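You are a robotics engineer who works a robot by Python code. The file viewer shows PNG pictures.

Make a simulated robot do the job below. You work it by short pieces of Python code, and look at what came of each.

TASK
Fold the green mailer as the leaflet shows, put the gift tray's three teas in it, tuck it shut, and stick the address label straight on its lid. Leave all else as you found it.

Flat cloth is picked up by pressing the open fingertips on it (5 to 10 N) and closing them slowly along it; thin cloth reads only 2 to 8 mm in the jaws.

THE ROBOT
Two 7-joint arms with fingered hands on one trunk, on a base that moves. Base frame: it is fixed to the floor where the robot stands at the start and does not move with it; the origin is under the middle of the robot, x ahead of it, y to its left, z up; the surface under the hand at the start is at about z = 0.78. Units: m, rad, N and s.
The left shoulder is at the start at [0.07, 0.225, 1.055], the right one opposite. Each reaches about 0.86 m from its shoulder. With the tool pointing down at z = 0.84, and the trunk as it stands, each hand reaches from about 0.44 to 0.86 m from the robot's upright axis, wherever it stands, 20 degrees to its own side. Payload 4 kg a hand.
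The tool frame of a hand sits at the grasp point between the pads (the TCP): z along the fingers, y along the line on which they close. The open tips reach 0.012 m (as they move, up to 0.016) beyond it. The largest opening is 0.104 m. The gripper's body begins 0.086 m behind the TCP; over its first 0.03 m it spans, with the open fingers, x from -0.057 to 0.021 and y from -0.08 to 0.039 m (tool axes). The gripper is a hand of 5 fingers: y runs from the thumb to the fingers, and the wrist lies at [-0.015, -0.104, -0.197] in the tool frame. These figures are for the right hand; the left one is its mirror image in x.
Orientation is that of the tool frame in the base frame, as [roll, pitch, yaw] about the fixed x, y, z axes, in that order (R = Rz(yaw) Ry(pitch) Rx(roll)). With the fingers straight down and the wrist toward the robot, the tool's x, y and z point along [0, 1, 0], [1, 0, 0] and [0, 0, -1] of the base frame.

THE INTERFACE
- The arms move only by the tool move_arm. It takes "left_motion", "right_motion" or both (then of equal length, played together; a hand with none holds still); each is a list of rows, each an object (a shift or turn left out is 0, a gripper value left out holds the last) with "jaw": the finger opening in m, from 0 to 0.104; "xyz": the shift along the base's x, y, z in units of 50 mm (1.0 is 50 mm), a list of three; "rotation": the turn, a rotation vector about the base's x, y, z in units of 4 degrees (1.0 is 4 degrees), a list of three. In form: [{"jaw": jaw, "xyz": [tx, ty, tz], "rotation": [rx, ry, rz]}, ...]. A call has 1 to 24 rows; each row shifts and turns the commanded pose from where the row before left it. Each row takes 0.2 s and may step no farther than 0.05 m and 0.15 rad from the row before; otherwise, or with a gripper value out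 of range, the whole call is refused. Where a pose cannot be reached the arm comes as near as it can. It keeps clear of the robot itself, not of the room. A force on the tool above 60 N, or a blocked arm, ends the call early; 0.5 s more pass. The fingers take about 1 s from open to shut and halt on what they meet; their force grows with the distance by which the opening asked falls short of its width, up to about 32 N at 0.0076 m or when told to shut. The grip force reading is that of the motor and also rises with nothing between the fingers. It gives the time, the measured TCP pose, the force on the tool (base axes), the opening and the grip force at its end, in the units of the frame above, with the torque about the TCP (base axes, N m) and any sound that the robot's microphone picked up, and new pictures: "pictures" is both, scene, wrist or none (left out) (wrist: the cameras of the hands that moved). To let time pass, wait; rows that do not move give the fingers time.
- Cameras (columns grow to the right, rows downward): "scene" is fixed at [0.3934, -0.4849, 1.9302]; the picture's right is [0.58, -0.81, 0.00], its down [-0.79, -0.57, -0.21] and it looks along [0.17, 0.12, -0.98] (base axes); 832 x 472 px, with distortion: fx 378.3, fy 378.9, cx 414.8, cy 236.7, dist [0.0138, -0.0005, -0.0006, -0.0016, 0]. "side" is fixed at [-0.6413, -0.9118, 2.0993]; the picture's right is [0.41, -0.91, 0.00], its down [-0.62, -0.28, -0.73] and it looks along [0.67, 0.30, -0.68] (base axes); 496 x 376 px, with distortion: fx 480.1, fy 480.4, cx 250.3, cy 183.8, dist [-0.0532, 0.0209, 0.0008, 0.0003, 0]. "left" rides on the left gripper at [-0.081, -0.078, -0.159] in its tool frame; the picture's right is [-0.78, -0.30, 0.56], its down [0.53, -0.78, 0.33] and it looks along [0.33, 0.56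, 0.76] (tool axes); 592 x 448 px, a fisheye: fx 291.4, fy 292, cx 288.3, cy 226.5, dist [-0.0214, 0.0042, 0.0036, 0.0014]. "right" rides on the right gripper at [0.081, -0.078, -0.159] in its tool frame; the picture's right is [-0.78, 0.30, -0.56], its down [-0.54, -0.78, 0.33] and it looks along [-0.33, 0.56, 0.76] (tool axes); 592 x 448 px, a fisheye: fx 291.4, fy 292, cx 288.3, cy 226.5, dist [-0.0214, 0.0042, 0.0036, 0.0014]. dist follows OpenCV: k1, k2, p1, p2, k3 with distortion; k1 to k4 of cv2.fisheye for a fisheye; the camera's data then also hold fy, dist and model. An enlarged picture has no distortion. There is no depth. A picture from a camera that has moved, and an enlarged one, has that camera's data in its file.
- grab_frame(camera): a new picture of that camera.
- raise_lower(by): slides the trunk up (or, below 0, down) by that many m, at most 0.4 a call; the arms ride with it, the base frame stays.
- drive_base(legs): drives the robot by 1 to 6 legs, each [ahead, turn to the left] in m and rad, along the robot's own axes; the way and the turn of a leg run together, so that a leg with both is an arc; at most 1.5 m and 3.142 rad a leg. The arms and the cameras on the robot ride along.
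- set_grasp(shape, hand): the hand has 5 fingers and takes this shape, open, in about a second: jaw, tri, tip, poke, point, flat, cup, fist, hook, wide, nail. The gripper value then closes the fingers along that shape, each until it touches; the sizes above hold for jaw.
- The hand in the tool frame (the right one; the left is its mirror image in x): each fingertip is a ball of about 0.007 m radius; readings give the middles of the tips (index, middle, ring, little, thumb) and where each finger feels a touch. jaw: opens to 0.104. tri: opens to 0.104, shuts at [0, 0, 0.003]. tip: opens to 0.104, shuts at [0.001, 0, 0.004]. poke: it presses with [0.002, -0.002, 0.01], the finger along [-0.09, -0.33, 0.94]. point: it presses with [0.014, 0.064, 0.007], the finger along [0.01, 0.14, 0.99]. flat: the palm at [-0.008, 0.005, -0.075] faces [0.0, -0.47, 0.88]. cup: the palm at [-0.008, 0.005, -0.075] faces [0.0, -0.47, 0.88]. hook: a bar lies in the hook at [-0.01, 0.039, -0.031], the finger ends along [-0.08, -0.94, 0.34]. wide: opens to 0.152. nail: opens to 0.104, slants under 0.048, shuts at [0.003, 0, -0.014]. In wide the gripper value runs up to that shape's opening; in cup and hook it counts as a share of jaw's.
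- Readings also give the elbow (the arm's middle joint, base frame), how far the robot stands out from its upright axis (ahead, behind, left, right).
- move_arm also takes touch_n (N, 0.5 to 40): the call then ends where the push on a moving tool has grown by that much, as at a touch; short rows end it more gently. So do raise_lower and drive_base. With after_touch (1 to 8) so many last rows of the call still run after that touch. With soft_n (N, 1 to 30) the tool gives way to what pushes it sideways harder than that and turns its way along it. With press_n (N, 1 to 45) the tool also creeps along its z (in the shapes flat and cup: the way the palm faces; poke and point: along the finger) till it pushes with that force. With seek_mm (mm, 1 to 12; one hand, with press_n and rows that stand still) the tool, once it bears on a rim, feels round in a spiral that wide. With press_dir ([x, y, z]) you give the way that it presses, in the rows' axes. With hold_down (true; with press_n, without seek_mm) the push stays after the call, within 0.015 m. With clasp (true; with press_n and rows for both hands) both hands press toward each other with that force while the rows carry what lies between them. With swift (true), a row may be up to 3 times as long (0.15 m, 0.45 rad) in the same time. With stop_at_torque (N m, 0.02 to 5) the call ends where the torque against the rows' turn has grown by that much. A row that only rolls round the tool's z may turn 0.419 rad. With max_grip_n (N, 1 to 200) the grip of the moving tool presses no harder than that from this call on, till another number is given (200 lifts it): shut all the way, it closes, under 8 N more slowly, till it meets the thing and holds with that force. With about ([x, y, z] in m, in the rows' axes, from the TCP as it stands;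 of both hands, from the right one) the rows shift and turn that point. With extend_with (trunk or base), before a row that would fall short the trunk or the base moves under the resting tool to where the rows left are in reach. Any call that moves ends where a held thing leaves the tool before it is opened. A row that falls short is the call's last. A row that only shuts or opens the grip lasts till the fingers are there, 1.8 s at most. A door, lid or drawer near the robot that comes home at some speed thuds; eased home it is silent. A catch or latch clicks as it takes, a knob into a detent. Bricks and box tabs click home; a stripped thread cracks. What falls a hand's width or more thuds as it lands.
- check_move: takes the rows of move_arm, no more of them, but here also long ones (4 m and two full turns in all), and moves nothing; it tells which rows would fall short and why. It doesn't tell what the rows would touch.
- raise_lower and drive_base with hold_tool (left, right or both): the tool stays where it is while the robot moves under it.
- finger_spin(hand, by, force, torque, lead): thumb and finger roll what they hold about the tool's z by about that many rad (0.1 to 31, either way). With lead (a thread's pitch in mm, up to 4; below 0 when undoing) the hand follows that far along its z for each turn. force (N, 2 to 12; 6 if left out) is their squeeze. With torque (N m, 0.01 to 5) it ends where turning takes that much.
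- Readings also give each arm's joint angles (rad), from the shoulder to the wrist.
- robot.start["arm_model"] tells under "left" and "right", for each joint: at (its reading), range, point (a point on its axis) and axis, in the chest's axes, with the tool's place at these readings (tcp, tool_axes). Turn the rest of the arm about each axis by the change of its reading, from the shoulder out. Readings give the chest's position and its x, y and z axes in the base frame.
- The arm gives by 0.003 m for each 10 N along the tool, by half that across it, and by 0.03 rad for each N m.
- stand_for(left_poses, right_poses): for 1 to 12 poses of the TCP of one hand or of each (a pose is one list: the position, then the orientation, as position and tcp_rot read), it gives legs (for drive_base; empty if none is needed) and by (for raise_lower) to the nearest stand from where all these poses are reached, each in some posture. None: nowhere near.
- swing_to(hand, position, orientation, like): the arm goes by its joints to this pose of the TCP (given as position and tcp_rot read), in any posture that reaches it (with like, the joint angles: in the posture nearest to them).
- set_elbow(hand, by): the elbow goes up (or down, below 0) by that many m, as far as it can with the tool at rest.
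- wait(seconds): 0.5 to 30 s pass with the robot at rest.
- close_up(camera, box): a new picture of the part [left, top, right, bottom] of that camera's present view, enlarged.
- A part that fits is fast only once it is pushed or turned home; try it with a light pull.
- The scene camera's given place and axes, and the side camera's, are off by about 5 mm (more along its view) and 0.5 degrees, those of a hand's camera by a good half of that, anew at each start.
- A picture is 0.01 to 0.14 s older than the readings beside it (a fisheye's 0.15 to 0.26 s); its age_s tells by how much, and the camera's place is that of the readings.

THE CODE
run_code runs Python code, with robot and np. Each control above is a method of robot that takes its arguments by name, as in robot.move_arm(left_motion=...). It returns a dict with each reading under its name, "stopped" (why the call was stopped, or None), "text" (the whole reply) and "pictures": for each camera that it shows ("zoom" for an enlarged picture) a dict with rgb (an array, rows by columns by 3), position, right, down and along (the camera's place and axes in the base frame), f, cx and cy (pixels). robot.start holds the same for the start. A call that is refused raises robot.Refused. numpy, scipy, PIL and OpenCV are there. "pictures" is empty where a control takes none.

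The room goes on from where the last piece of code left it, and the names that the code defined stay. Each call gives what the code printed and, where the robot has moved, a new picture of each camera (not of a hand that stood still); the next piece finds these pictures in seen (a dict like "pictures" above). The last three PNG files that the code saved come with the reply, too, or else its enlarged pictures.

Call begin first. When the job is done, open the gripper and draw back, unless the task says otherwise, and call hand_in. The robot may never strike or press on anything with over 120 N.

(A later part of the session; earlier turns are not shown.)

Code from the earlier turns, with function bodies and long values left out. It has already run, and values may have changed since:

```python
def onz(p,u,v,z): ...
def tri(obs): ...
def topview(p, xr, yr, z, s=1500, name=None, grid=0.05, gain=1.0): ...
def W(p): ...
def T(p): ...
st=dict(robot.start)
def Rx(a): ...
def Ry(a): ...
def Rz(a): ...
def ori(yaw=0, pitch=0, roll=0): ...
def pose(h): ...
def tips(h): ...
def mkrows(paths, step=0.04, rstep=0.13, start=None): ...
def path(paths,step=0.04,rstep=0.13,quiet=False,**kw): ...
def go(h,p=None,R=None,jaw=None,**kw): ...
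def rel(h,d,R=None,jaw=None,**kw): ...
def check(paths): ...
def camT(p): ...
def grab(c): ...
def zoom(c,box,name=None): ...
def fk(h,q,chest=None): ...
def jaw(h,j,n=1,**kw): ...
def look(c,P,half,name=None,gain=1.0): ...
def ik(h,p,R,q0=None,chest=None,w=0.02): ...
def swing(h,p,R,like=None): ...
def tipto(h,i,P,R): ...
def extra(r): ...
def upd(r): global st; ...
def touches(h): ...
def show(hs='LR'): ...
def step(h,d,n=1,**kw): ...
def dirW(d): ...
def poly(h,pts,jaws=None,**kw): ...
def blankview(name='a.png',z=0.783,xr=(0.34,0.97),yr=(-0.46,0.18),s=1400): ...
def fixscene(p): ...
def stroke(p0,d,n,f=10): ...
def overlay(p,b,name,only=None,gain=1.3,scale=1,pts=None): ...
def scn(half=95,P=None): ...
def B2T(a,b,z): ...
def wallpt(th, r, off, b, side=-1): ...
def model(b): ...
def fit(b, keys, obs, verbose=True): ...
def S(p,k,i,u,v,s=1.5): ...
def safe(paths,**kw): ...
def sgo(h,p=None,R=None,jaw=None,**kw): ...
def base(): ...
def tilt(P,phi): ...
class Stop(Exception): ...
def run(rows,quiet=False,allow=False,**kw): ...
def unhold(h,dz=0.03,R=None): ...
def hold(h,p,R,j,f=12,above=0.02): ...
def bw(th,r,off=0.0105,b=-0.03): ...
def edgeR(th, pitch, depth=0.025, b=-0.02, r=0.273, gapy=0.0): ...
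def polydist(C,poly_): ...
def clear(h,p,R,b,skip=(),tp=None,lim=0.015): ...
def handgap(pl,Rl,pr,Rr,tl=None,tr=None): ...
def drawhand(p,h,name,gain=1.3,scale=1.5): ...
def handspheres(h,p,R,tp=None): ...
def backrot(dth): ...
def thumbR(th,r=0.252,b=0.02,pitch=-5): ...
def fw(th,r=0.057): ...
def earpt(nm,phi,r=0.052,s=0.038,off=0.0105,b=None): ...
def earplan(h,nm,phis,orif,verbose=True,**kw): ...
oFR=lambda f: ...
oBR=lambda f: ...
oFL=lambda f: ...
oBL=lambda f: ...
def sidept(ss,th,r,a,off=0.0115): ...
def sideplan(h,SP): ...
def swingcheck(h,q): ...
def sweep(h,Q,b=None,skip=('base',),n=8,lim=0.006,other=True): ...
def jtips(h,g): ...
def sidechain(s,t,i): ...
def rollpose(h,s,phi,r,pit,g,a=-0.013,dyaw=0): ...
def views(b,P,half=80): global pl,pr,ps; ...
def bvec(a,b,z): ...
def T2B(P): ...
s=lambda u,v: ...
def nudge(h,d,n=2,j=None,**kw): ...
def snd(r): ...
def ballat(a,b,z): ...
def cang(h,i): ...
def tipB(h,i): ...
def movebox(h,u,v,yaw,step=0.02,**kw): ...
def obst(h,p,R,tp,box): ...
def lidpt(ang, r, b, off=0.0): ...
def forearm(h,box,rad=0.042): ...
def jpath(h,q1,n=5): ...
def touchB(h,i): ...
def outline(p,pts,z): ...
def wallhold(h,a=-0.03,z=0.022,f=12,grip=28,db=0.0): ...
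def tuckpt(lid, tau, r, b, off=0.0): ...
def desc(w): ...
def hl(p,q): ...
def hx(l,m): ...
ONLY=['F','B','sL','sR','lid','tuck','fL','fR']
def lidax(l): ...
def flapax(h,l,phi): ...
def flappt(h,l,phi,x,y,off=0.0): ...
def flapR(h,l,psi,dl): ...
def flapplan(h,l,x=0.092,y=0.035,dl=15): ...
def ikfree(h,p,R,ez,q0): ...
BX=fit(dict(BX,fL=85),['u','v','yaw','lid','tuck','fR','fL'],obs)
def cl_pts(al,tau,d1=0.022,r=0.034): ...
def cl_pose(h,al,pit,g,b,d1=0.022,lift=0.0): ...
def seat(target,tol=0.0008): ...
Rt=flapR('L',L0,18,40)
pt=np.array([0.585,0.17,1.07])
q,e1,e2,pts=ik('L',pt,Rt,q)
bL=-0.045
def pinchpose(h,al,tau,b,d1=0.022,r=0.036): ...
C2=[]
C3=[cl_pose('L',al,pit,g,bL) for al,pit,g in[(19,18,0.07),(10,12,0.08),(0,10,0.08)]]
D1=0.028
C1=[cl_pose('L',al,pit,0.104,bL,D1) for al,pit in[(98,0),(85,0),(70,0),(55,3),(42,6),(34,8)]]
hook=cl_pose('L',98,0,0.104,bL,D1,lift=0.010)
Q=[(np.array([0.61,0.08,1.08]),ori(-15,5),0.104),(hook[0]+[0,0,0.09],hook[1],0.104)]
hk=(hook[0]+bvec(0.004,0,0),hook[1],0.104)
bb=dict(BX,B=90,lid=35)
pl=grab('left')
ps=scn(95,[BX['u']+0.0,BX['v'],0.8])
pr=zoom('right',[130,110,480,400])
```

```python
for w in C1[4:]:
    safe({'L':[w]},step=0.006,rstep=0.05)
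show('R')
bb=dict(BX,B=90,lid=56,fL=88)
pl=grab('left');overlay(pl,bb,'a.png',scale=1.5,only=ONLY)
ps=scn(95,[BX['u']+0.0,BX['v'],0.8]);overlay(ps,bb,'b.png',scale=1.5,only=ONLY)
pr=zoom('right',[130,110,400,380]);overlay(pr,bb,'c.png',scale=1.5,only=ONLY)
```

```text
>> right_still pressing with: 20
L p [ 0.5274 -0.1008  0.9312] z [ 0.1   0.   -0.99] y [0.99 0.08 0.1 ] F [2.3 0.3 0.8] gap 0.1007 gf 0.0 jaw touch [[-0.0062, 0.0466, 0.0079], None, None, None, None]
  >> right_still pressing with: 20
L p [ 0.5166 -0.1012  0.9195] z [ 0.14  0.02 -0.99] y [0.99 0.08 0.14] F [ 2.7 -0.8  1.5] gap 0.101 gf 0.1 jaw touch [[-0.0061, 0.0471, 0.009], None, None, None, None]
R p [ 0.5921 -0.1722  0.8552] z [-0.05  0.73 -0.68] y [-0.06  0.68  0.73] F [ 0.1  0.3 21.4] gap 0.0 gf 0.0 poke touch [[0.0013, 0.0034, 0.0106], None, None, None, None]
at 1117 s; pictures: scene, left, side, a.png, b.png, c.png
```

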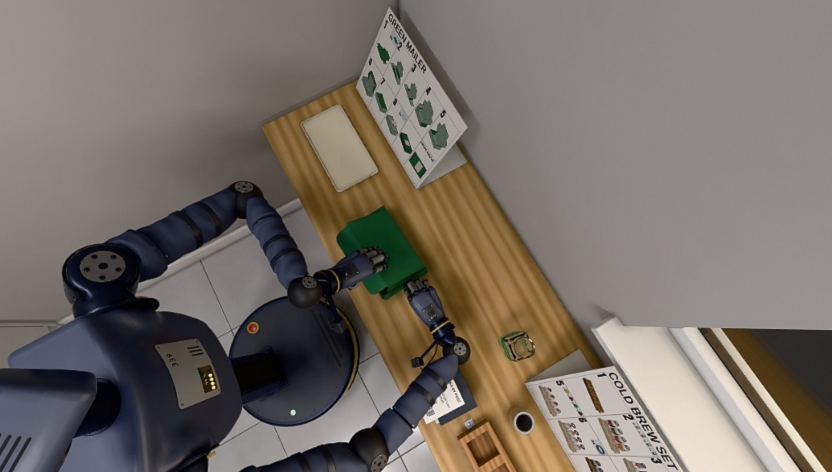

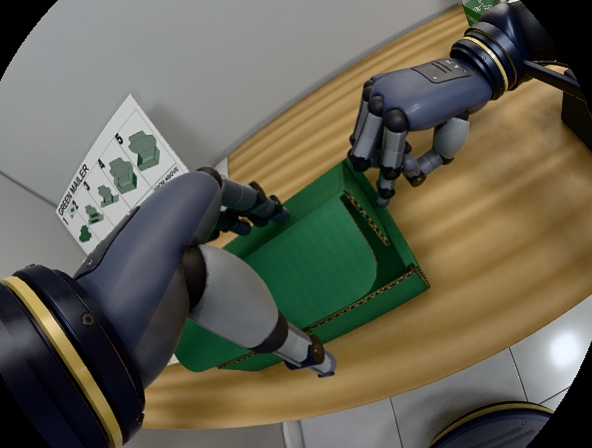

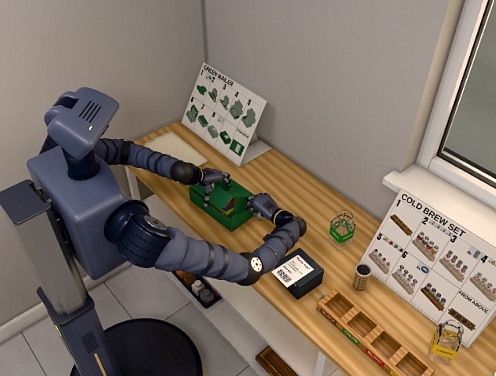

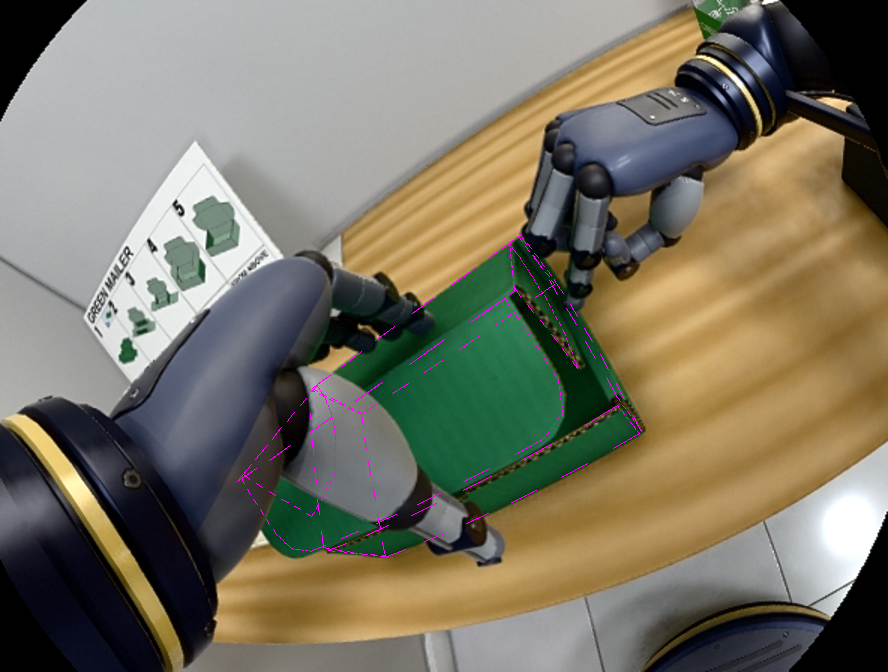

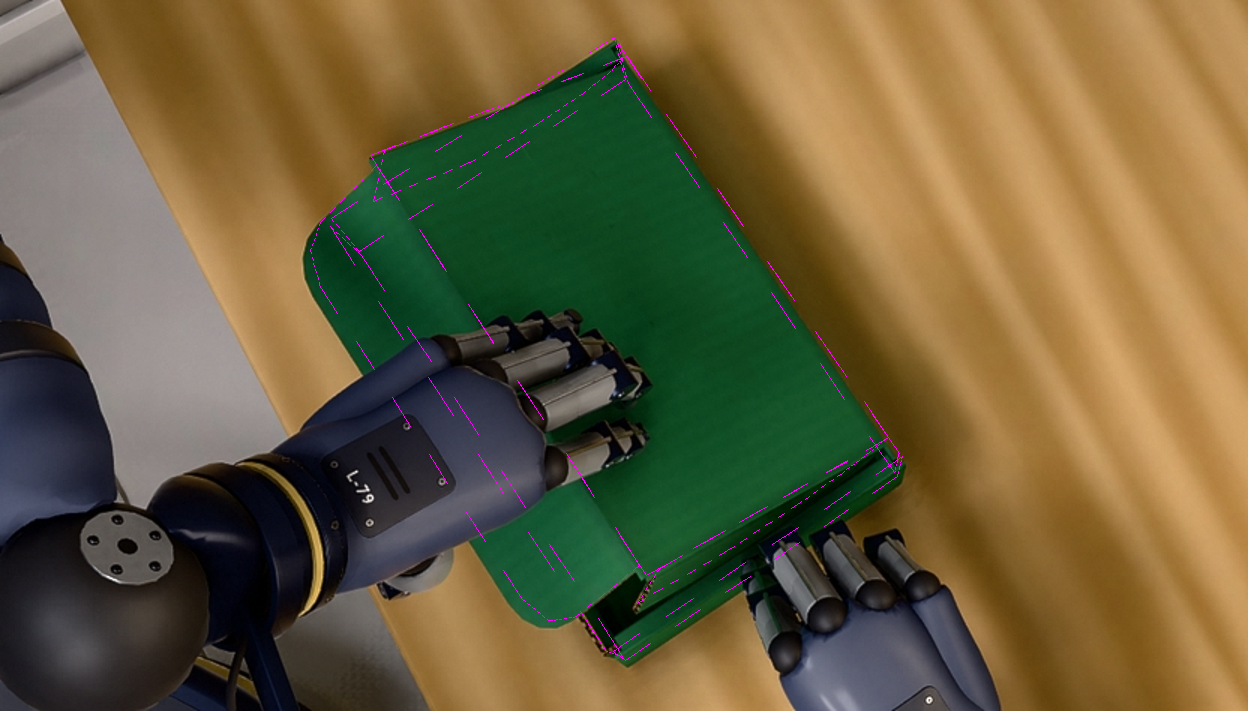

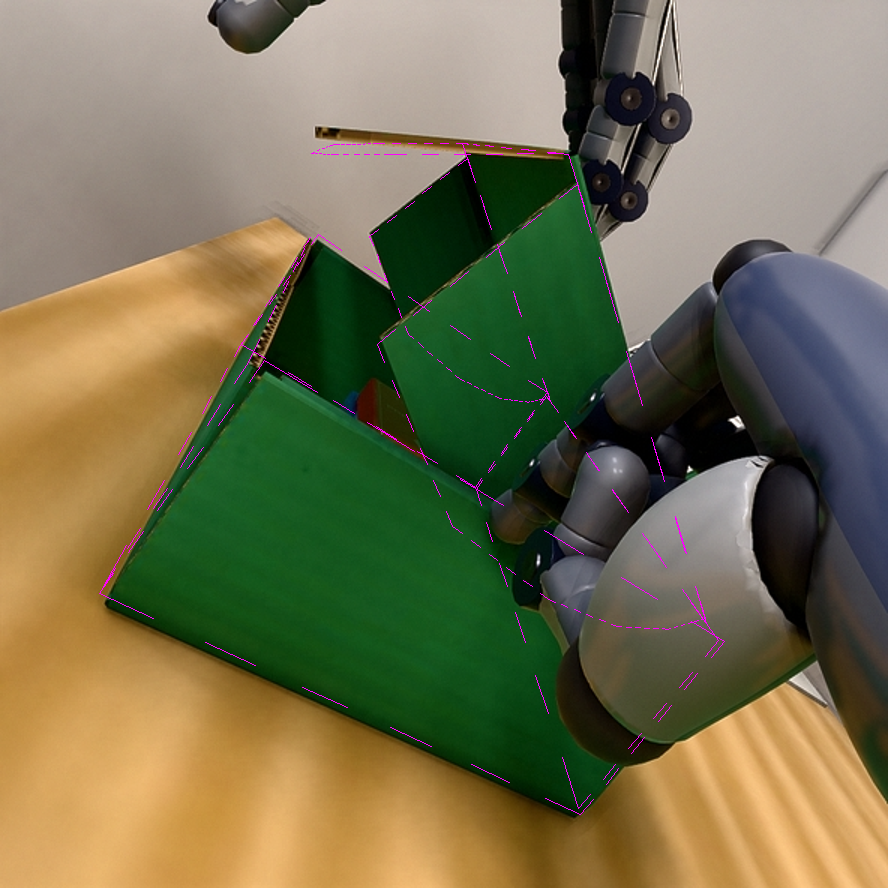

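```python
def closeview(al,tau):
    bb=dict(BX,B=90,lid=90-al,fL=88,tuck=tau)
    pl=grab('left');overlay(pl,bb,'a.png',scale=1.5,only=ONLY)
    ps=scn(95,[BX['u']+0.0,BX['v'],0.8]);overlay(ps,bb,'b.png',scale=1.5,only=ONLY)
    pr=zoom('right',[130,110,400,380]);overlay(pr,bb,'c.png',scale=1.5,only=ONLY)
    return pl,ps,pr
C2=[]
for al,tau in[(34,64),(34,88),(33,106)]:
    w,pit,tip=pinchpose('L',al,tau,bL,D1,0.038);C2.append(w)
    print(al,tau,np.round(w[0],3),round(pit,1),round(w[2],4),np.round(tip,4))
mid=[cl_pose('L',34,pt_,g,bL,D1) for pt_,g in[(7,0.085),(5,0.068)]]
for w in mid+C2[:1]:
    safe({'L':[w]},step=0.006,rstep=0.05)
safe({'L':[C2[1]]},step=0.003,rstep=0.04);show('R')
pl,ps,pr=closeview(34,88)
```

```text
34 64 [ 0.541 -0.099  0.925] 4.0 0.0508 [-0.097   0.1177]
34 88 [ 0.544 -0.099  0.917] 18.1 0.0455 [-0.0801  0.0989]
33 106 [ 0.547 -0.099  0.911] 30.1 0.04 [-0.0634  0.0878]
  >> right_still pressing with: 20
L p [ 0.5237 -0.1003  0.9204] z [ 0.12  0.01 -0.99] y [0.99 0.08 0.12] F [ 0.7 -0.6  2.4] gap 0.0915 gf 4.8 jaw touch [[-0.0055, 0.0474, 0.0089], [0.0104, 0.0479, 0.0085], None, None, None]
  >> right_still pressing with: 20
L p [ 0.5332 -0.0987  0.9251] z [ 0.09  0.   -1.  ] y [0.99 0.08 0.09] F [-0.8  0.4  0.5] gap 0.087 gf 4.5 jaw touch [[-0.0054, 0.044, 0.0089], None, None, None, [-0.0004, -0.0402, 0.0095]]
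  >> right_still pressing with: 20
L p [ 0.5399 -0.1012  0.922 ] z [ 0.07  0.01 -1.  ] y [0.99 0.08 0.07] F [-1.   0.7  1.3] gap 0.0846 gf 4.9 jaw touch [[-0.0058, 0.0427, 0.0094], None, None, None, [0.0004, -0.04, 0.0101]]
  >> right_still pressing with: 20 | stopped in row 6 (left hand): the held thing left the tool; the commanded pose is now the measured one
L p [ 0.5422 -0.0989  0.9215] z [ 0.21  0.02 -0.98] y [0.97 0.08 0.22] F [-1.4 -0.5  0.6] gap 0.0757 gf 5.2 jaw touch [[-0.006, 0.0381, 0.0081], None, None, None, [-0.0009, -0.0365, 0.0104]]
Traceback (most recent call last):
  File "code238", line 14, in <module>
    safe({'L':[C2[1]]},step=0.003,rstep=0.04);show('R')
    ~~~~^^^^^^^^^^^^^^^^^^^^^^^^^^^^^^^^^^^^^
  File "code41", line 7, in safe
    return path(paths,**kw)
  File "code5", line 49, in path
    return run(mkrows(paths,step,rstep),quiet,**kw)
  File "code45", line 10, in run
    show(''.join(hs));raise Stop(str(r['stopped']))
                      ^^^^^^^^^^^^^^^^^^^^^^^^^^^^^
Stop: stopped in row 6 (left hand): the held thing left the tool; the commanded pose is now the measured one
at 1121 s; pictures: scene, left, side
```

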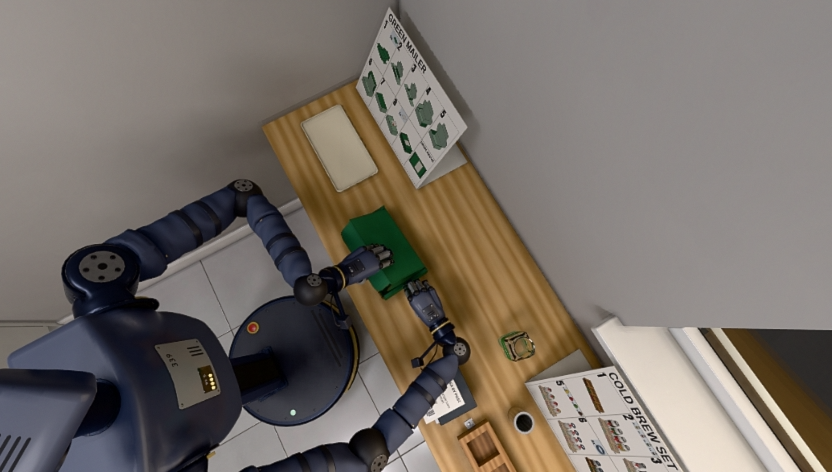

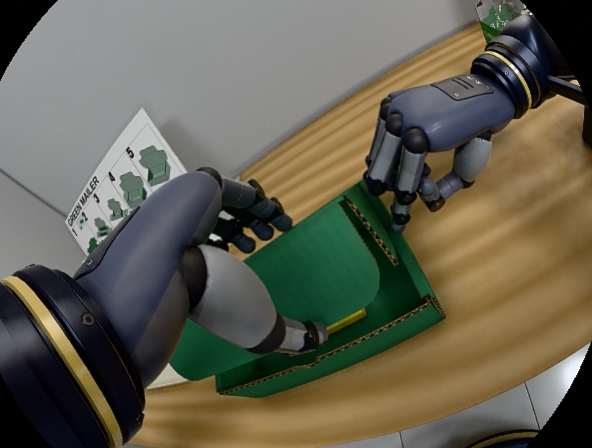

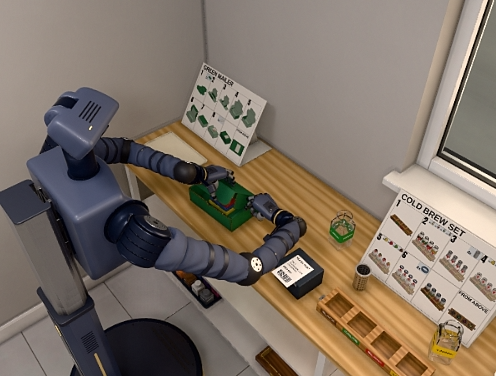

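```python
r=upd(robot.wait(seconds=0.6));show('LR')
print([np.round(tipB('L',i),4) for i in range(5)]);print(st['left_fingertips'])
pl,ps,pr=closeview(40,75)
```

```text
L p [ 0.5422 -0.0989  0.9215] z [ 0.22  0.02 -0.98] y [0.97 0.08 0.22] F [-0.9  0.9  1. ] gap 0.0738 gf 5.3 jaw touch [[-0.0061, 0.0377, 0.0085], None, None, None, [0.0, -0.0358, 0.0087]]
R p [ 0.5924 -0.1713  0.8551] z [-0.05  0.73 -0.68] y [-0.06  0.68  0.73] F [ 0.5 -0.3 20.4] gap 0.0 gf 0.2 poke touch [[0.0012, 0.003, 0.0103], None, None, None, None]
[array([-0.0039, -0.0502,  0.1442]), array([-0.0035, -0.0339,  0.144 ]), array([-0.009 , -0.0176,  0.1481]), array([-0.0093, -0.0017,  0.1597]), array([-0.0854, -0.0445,  0.1259])]
[[-0.0055, 0.0436, 0.0038], [0.0108, 0.044, 0.0042], [0.0272, 0.0395, -0.001], [0.0431, 0.0418, -0.0123], [0.0004, -0.0399, 0.004]]
at 1122 s; pictures: scene, side, a.png, b.png, c.png
```

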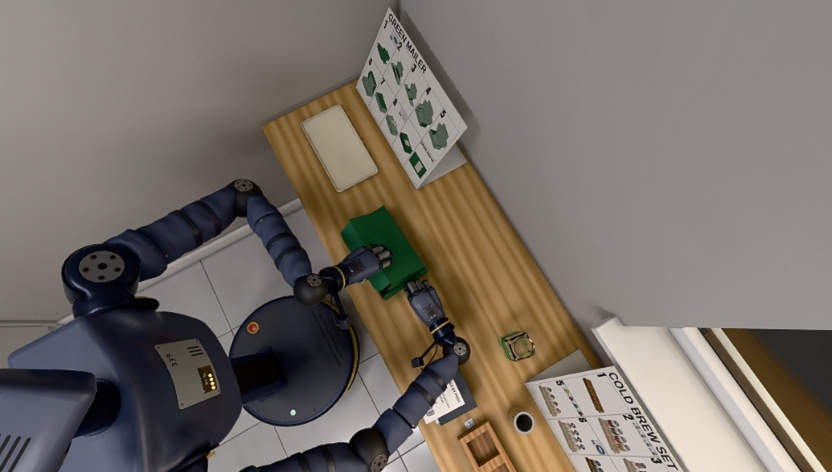

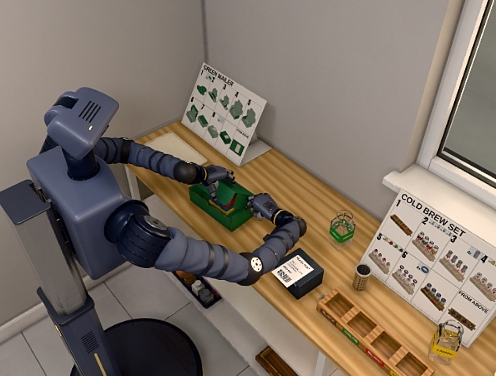

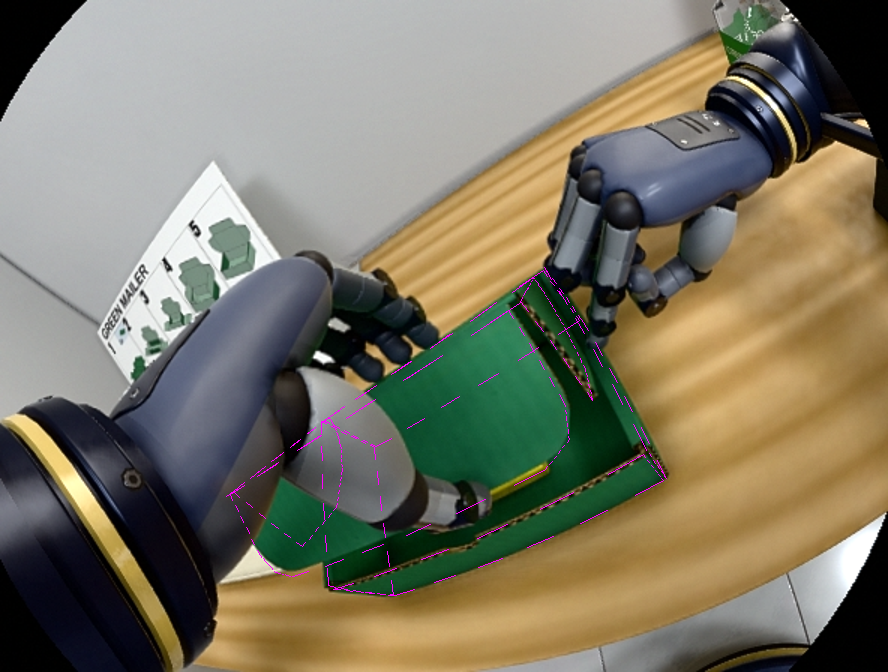

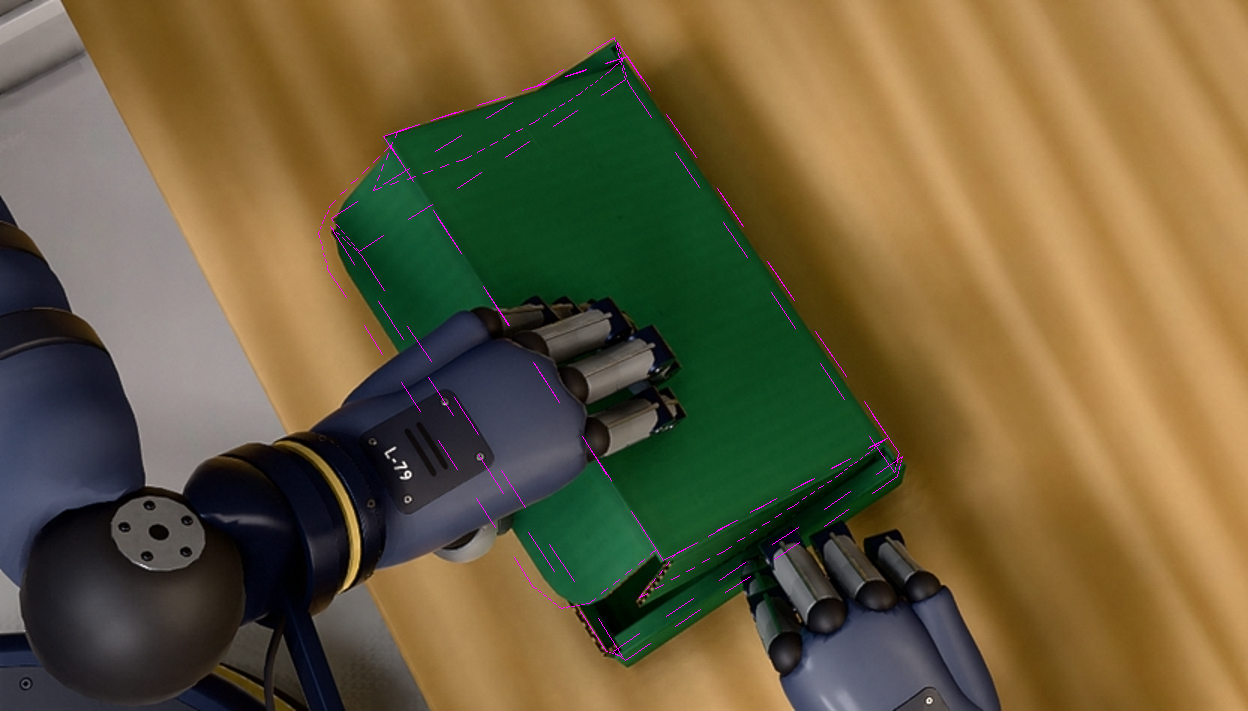

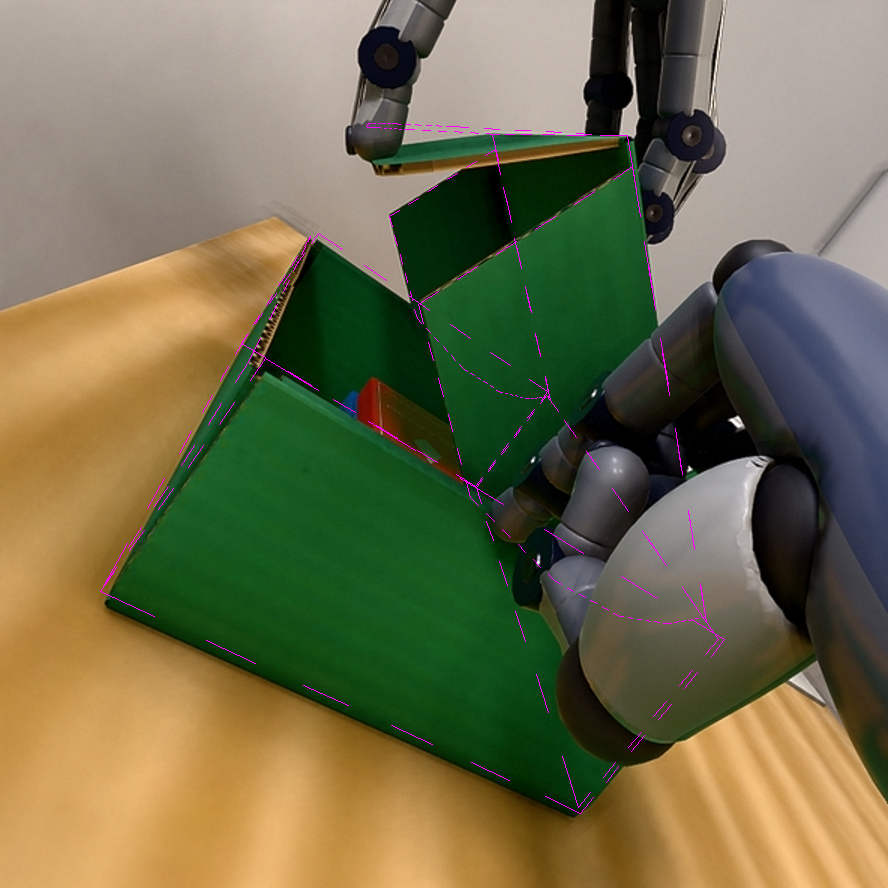

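```python
from scipy.optimize import brentq
def fixpose(al,tau,r=0.038,tf=np.array([0.047,0.004]),tt=np.array([-0.046,0.003]),g=0.08,b=None):
    b=bL if b is None else b
    dist=np.linalg.norm(tf-tt)
    d1=brentq(lambda d:np.linalg.norm(np.subtract(*cl_pts(al,tau,d,r)[:2]))-dist,0.02,0.14)
    Pf,Pt,tip=cl_pts(al,tau,d1,r);dv=Pf-Pt;v=tf-tt
    pit=np.degrees(np.arctan2(dv[1],dv[0])+np.arctan2(v[1],v[0]));R=ori(BX['yaw'],pit)
    return (B2T(Pf[0],b,0.783+Pf[1])-R@np.array([0,tf[0],tf[1]]),R,g),pit,d1,tip
print(jtips('L',0.08))
for al,tau,r_ in[(40,78,0.046),(38,74,0.038),(35,90,0.038),(33,106,0.038),(28,106,0.038),(24,106,0.038),(20,105,0.038)]:
    w,pit,d1,tip=fixpose(al,tau,r_)
    print(al,tau,np.round(w[0],3),round(pit,1),round(d1,3),np.round(tip,4),clear('L',w[0],w[1],dict(BX,lid=90-al,B=90,tuck=tau),tp=jtips('L',0.08),lim=0.012),handgap(w[0],w[1],*pose('R')))
Q=[fixpose(40,78,0.046)[0],fixpose(38,74)[0]]
check({'L':Q+[fixpose(33,106)[0],fixpose(20,105)[0]]})
for w in Q: safe({'L':[w]},step=0.005,rstep=0.05)
print([np.round(tipB('L',i),4) for i in (0,1,4)]);print(st['left_fingertips'])
pl,ps,pr=closeview(38,74)
```

```text
[[-0.0061  0.0472  0.0041]
 [ 0.011   0.0467  0.0045]
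 [ 0.0264  0.0474 -0.0004]
 [ 0.043   0.0484 -0.0154]
 [-0.0007 -0.0472  0.0022]]
40 78 [ 0.559 -0.098  0.92 ] -5.6 0.059 [-0.0832  0.1228] [('lid', 'tip1', 1), ('tuck', 'tip4', 3)] ('tip0', 'f1', 55)
38 74 [ 0.561 -0.098  0.919] -10.1 0.064 [-0.0876  0.1205] [('lid', 'tip1', 1), ('tuck', 'tip4', 3)] ('tip0', 'f1', 55)
35 90 [ 0.564 -0.097  0.907] -4.4 0.072 [-0.0778  0.1004] [('lid', 'tip1', 1), ('tuck', 'tip4', 3)] ('tip0', 'f1', 56)
33 106 [ 0.571 -0.097  0.897] -1.8 0.082 [-0.0634  0.0878] [('lid', 'tip1', 1), ('tuck', 'tip4', 2)] ('tip0', 'f1', 58)
28 106 [ 0.567 -0.097  0.888] 3.2 0.082 [-0.0647  0.0756] [('lid', 'tip1', 1), ('tuck', 'tip4', 2)] ('f0', 'f1', 57)
24 106 [ 0.565 -0.097  0.882] 7.2 0.082 [-0.0649  0.0658] [('lid', 'tip1', 1), ('tuck', 'tip4', 2)] ('f0', 'f1', 55)
20 105 [ 0.562 -0.097  0.875] 11.3 0.082 [-0.0655  0.0561] [('F', 'tip4', 8), ('lid', 'tip1', 1), ('tuck', 'tip4', 2)] ('f0', 'f1', 53)
CHECK every row is in reach
left fingertips at the last pose, as now bent (base frame): [[0.507, -0.347, 0.878], [0.514, -0.331, 0.879], [0.515, -0.314, 0.882], [0.521, -0.299, 0.894], [0.433, -0.312, 0.863]]
  >> right_still pressing with: 20
L p [ 0.56   -0.0978  0.9207] z [-0.1  -0.01 -0.99] y [ 0.99  0.08 -0.1 ] F [-1.4 -0.1  3.4] gap 0.0778 gf 5.1 jaw touch [[-0.0064, 0.0409, 0.009], [0.012, 0.0433, 0.01], None, None, [0.001, -0.0407, 0.0078]]
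  >> right_still pressing with: 20
L p [ 0.56   -0.0978  0.9191] z [-0.17 -0.01 -0.99] y [ 0.98  0.08 -0.17] F [-0.2  0.4  3.5] gap 0.0773 gf 1.0 jaw touch [None, [0.011, 0.0442, 0.0119], None, None, [-0.0007, -0.0417, 0.0078]]
[array([ 0.0117, -0.0514,  0.1241]), array([ 0.0133, -0.0337,  0.1244]), array([-0.0768, -0.0452,  0.1414])]
[[-0.0063, 0.0426, 0.0049], [0.0114, 0.0441, 0.0043], [0.0273, 0.0383, 0.0003], [0.0414, 0.0363, -0.0103], [0.0, -0.0475, 0.0028]]
at 1125 s; pictures: scene, left, side, a.png, b.png, c.png
```

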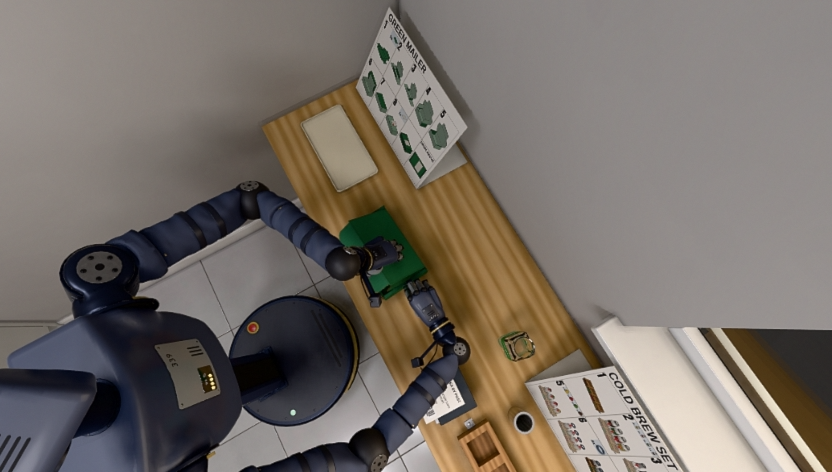

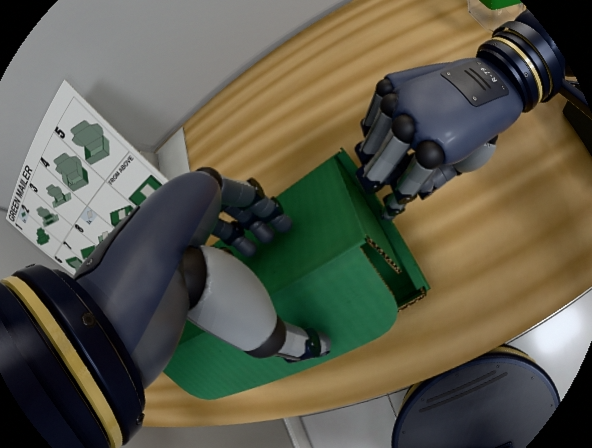

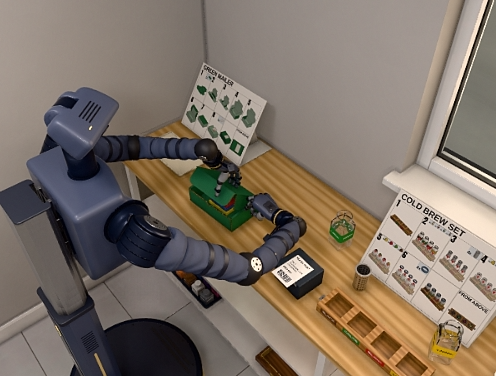

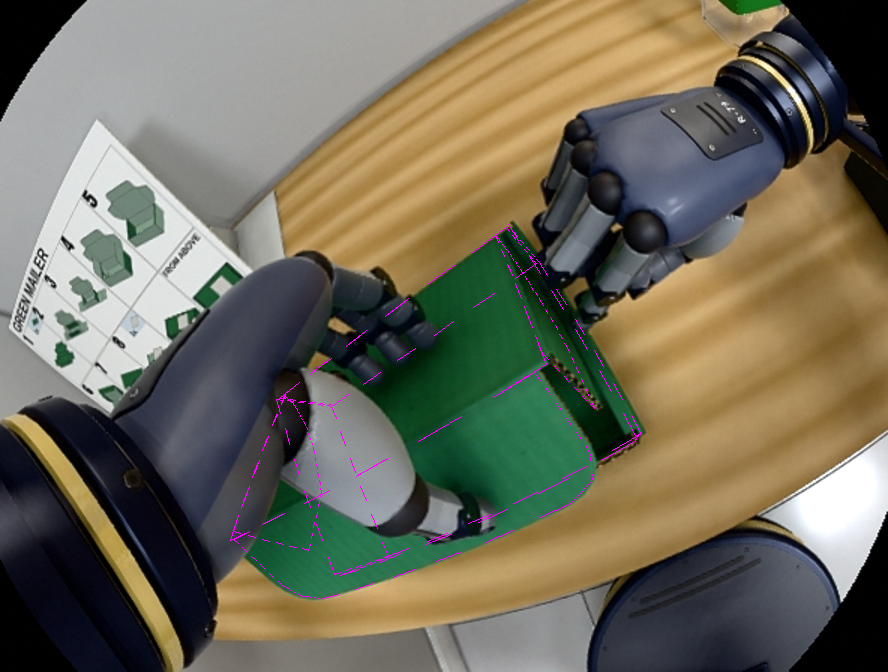

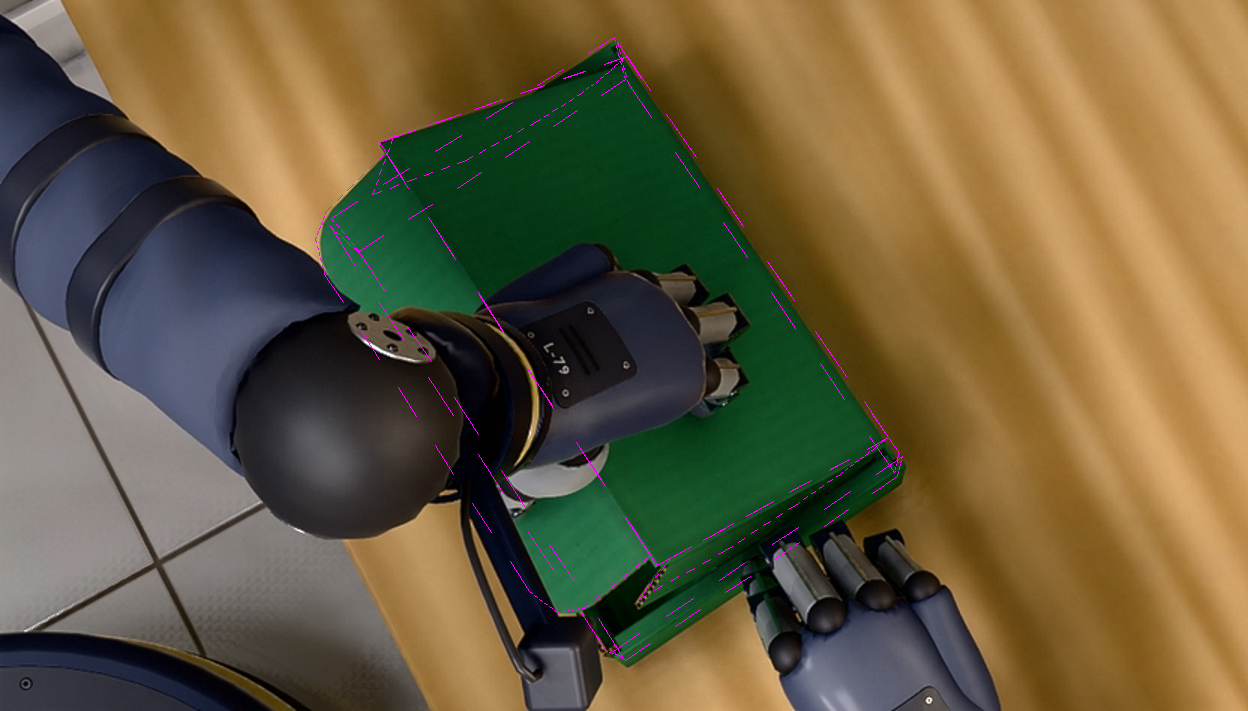

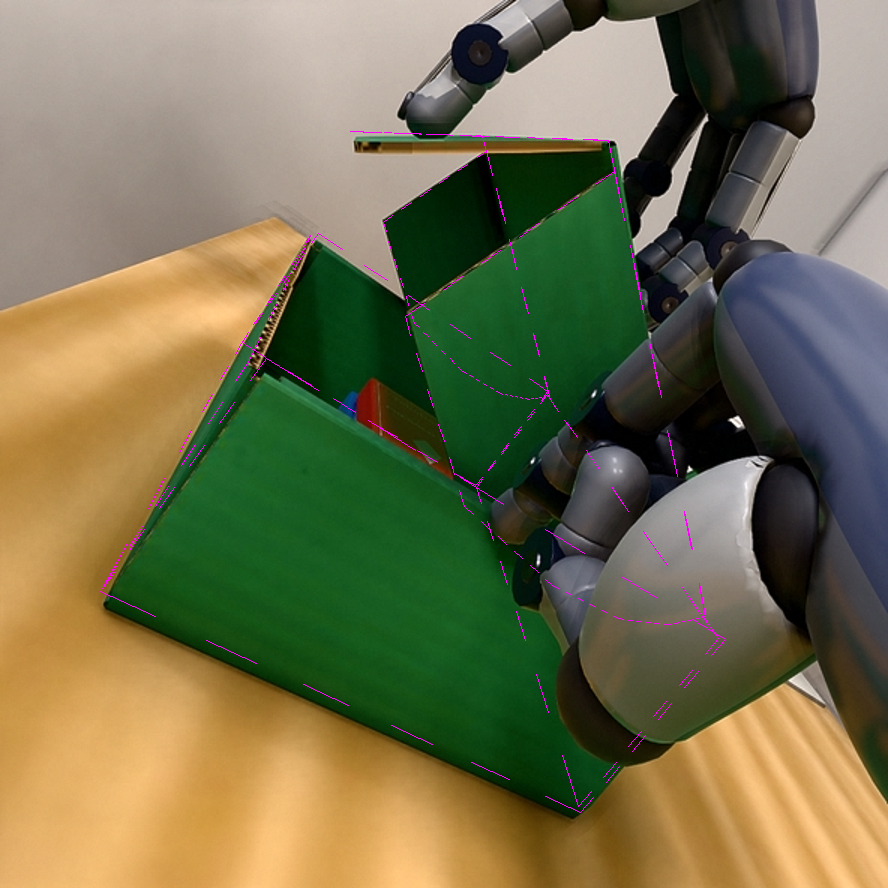

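```python
TF=np.array([0.044,0.0045]);TT=np.array([-0.048,0.003])
for al,tau in[(36,88),(34,98),(33,106)]:
    w=fixpose(al,tau,0.039,TF,TT,g=None)[0]
    safe({'L':[w]},step=0.003,rstep=0.04);print([np.round(tipB('L',i),4) for i in (0,1,4)],np.round(cl_pts(al,tau,0.08,0.039)[1],4))
show('R')
pl,ps,pr=closeview(33,106)
```

```text
>> right_still pressing with: 20 | stopped in row 4 (left hand): the held thing left the tool; the commanded pose is now the measured one
L p [ 0.565  -0.0978  0.9146] z [-0.12 -0.01 -0.99] y [ 0.99  0.08 -0.12] F [-0.9  0.7  1.2] gap 0.079 gf 0.1 jaw touch [None, None, None, None, [0.0002, -0.0444, 0.0057]]
Traceback (most recent call last):
  File "code241", line 4, in <module>
    safe({'L':[w]},step=0.003,rstep=0.04);print([np.round(tipB('L',i),4) for i in (0,1,4)],np.round(cl_pts(al,tau,0.08,0.039)[1],4))
    ~~~~^^^^^^^^^^^^^^^^^^^^^^^^^^^^^^^^^
  File "code41", line 7, in safe
    return path(paths,**kw)
  File "code5", line 49, in path
    return run(mkrows(paths,step,rstep),quiet,**kw)
  File "code45", line 10, in run
    show(''.join(hs));raise Stop(str(r['stopped']))
                      ^^^^^^^^^^^^^^^^^^^^^^^^^^^^^
Stop: stopped in row 4 (left hand): the held thing left the tool; the commanded pose is now the measured one
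at 1126 s; pictures: scene, left, side
```

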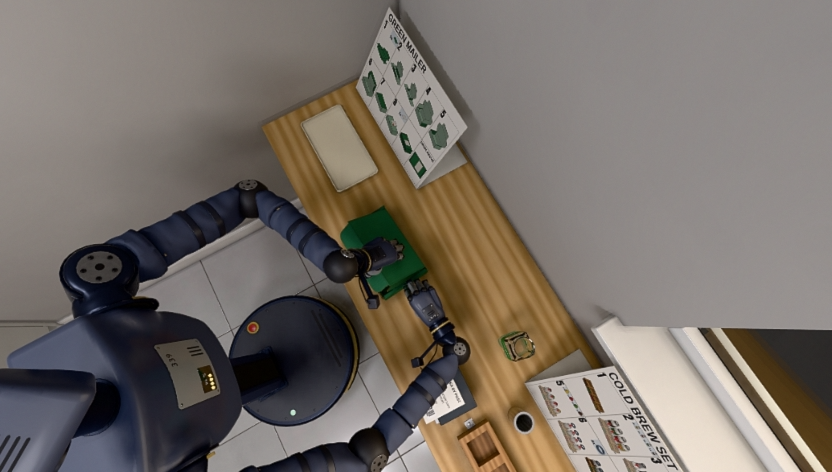

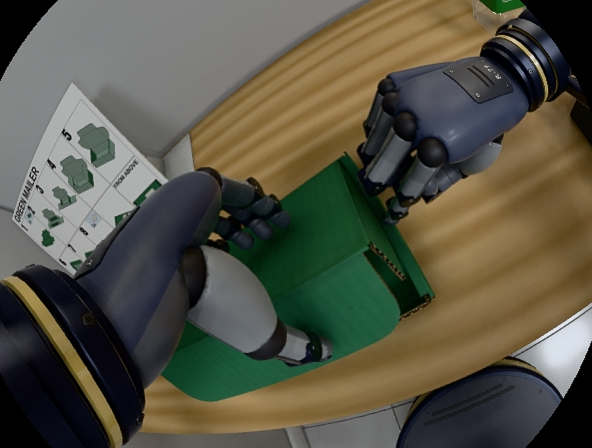

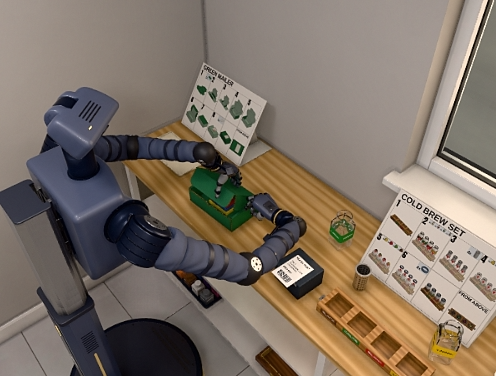

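```python
def push(h,w,step=0.003,rstep=0.04):
    for k in range(4):
        r=safe({h:[w]},step=step,rstep=rstep,allow=True,quiet=True)
        if not r['stopped']: break
        if 'held thing' not in r['stopped']: show(h);raise Stop(r['stopped'])
    show(h);return r
for al,tau in[(36,88),(34,98)]:
    push('L',fixpose(al,tau,0.039,TF,TT,g=None)[0]);print([np.round(tipB('L',i),4) for i in (0,1,4)],np.round(cl_pts(al,tau,0.08,0.039)[1],4))
show('R')
pl,ps,pr=closeview(34,98)
```

```text
>> right_still pressing with: 20
L p [ 0.5635 -0.0966  0.9096] z [-0.08 -0.   -1.  ] y [ 0.99  0.08 -0.08] F [-1.7 -0.1  2. ] gap 0.0818 gf 0.2 jaw touch [None, None, None, None, [-0.0001, -0.0428, 0.0068]]
[array([ 0.0203, -0.0502,  0.1187]), array([ 0.0209, -0.0331,  0.119 ]), array([-0.0751, -0.0446,  0.1276])] [-0.072   0.1269]
  >> right_still pressing with: 20
L p [ 0.5683 -0.097   0.902 ] z [-0.03 -0.01 -1.  ] y [ 1.    0.08 -0.03] F [-3.2 -0.4  1.6] gap 0.0779 gf 0.1 jaw touch [None, None, None, None, [0.0, -0.0429, 0.0049]]
[array([ 0.0253, -0.051 ,  0.1134]), array([ 0.0259, -0.0339,  0.1136]), array([-0.0704, -0.0454,  0.1176])] [-0.0689  0.1169]
R p [ 0.5926 -0.171   0.8555] z [-0.05  0.73 -0.68] y [-0.05  0.68  0.73] F [ 2.   1.7 20.7] gap 0.0 gf 0.0 poke touch [[0.0022, 0.0027, 0.0101], None, None, None, None]
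at 1128 s; pictures: scene, left, side, a.png, b.png, c.png
```

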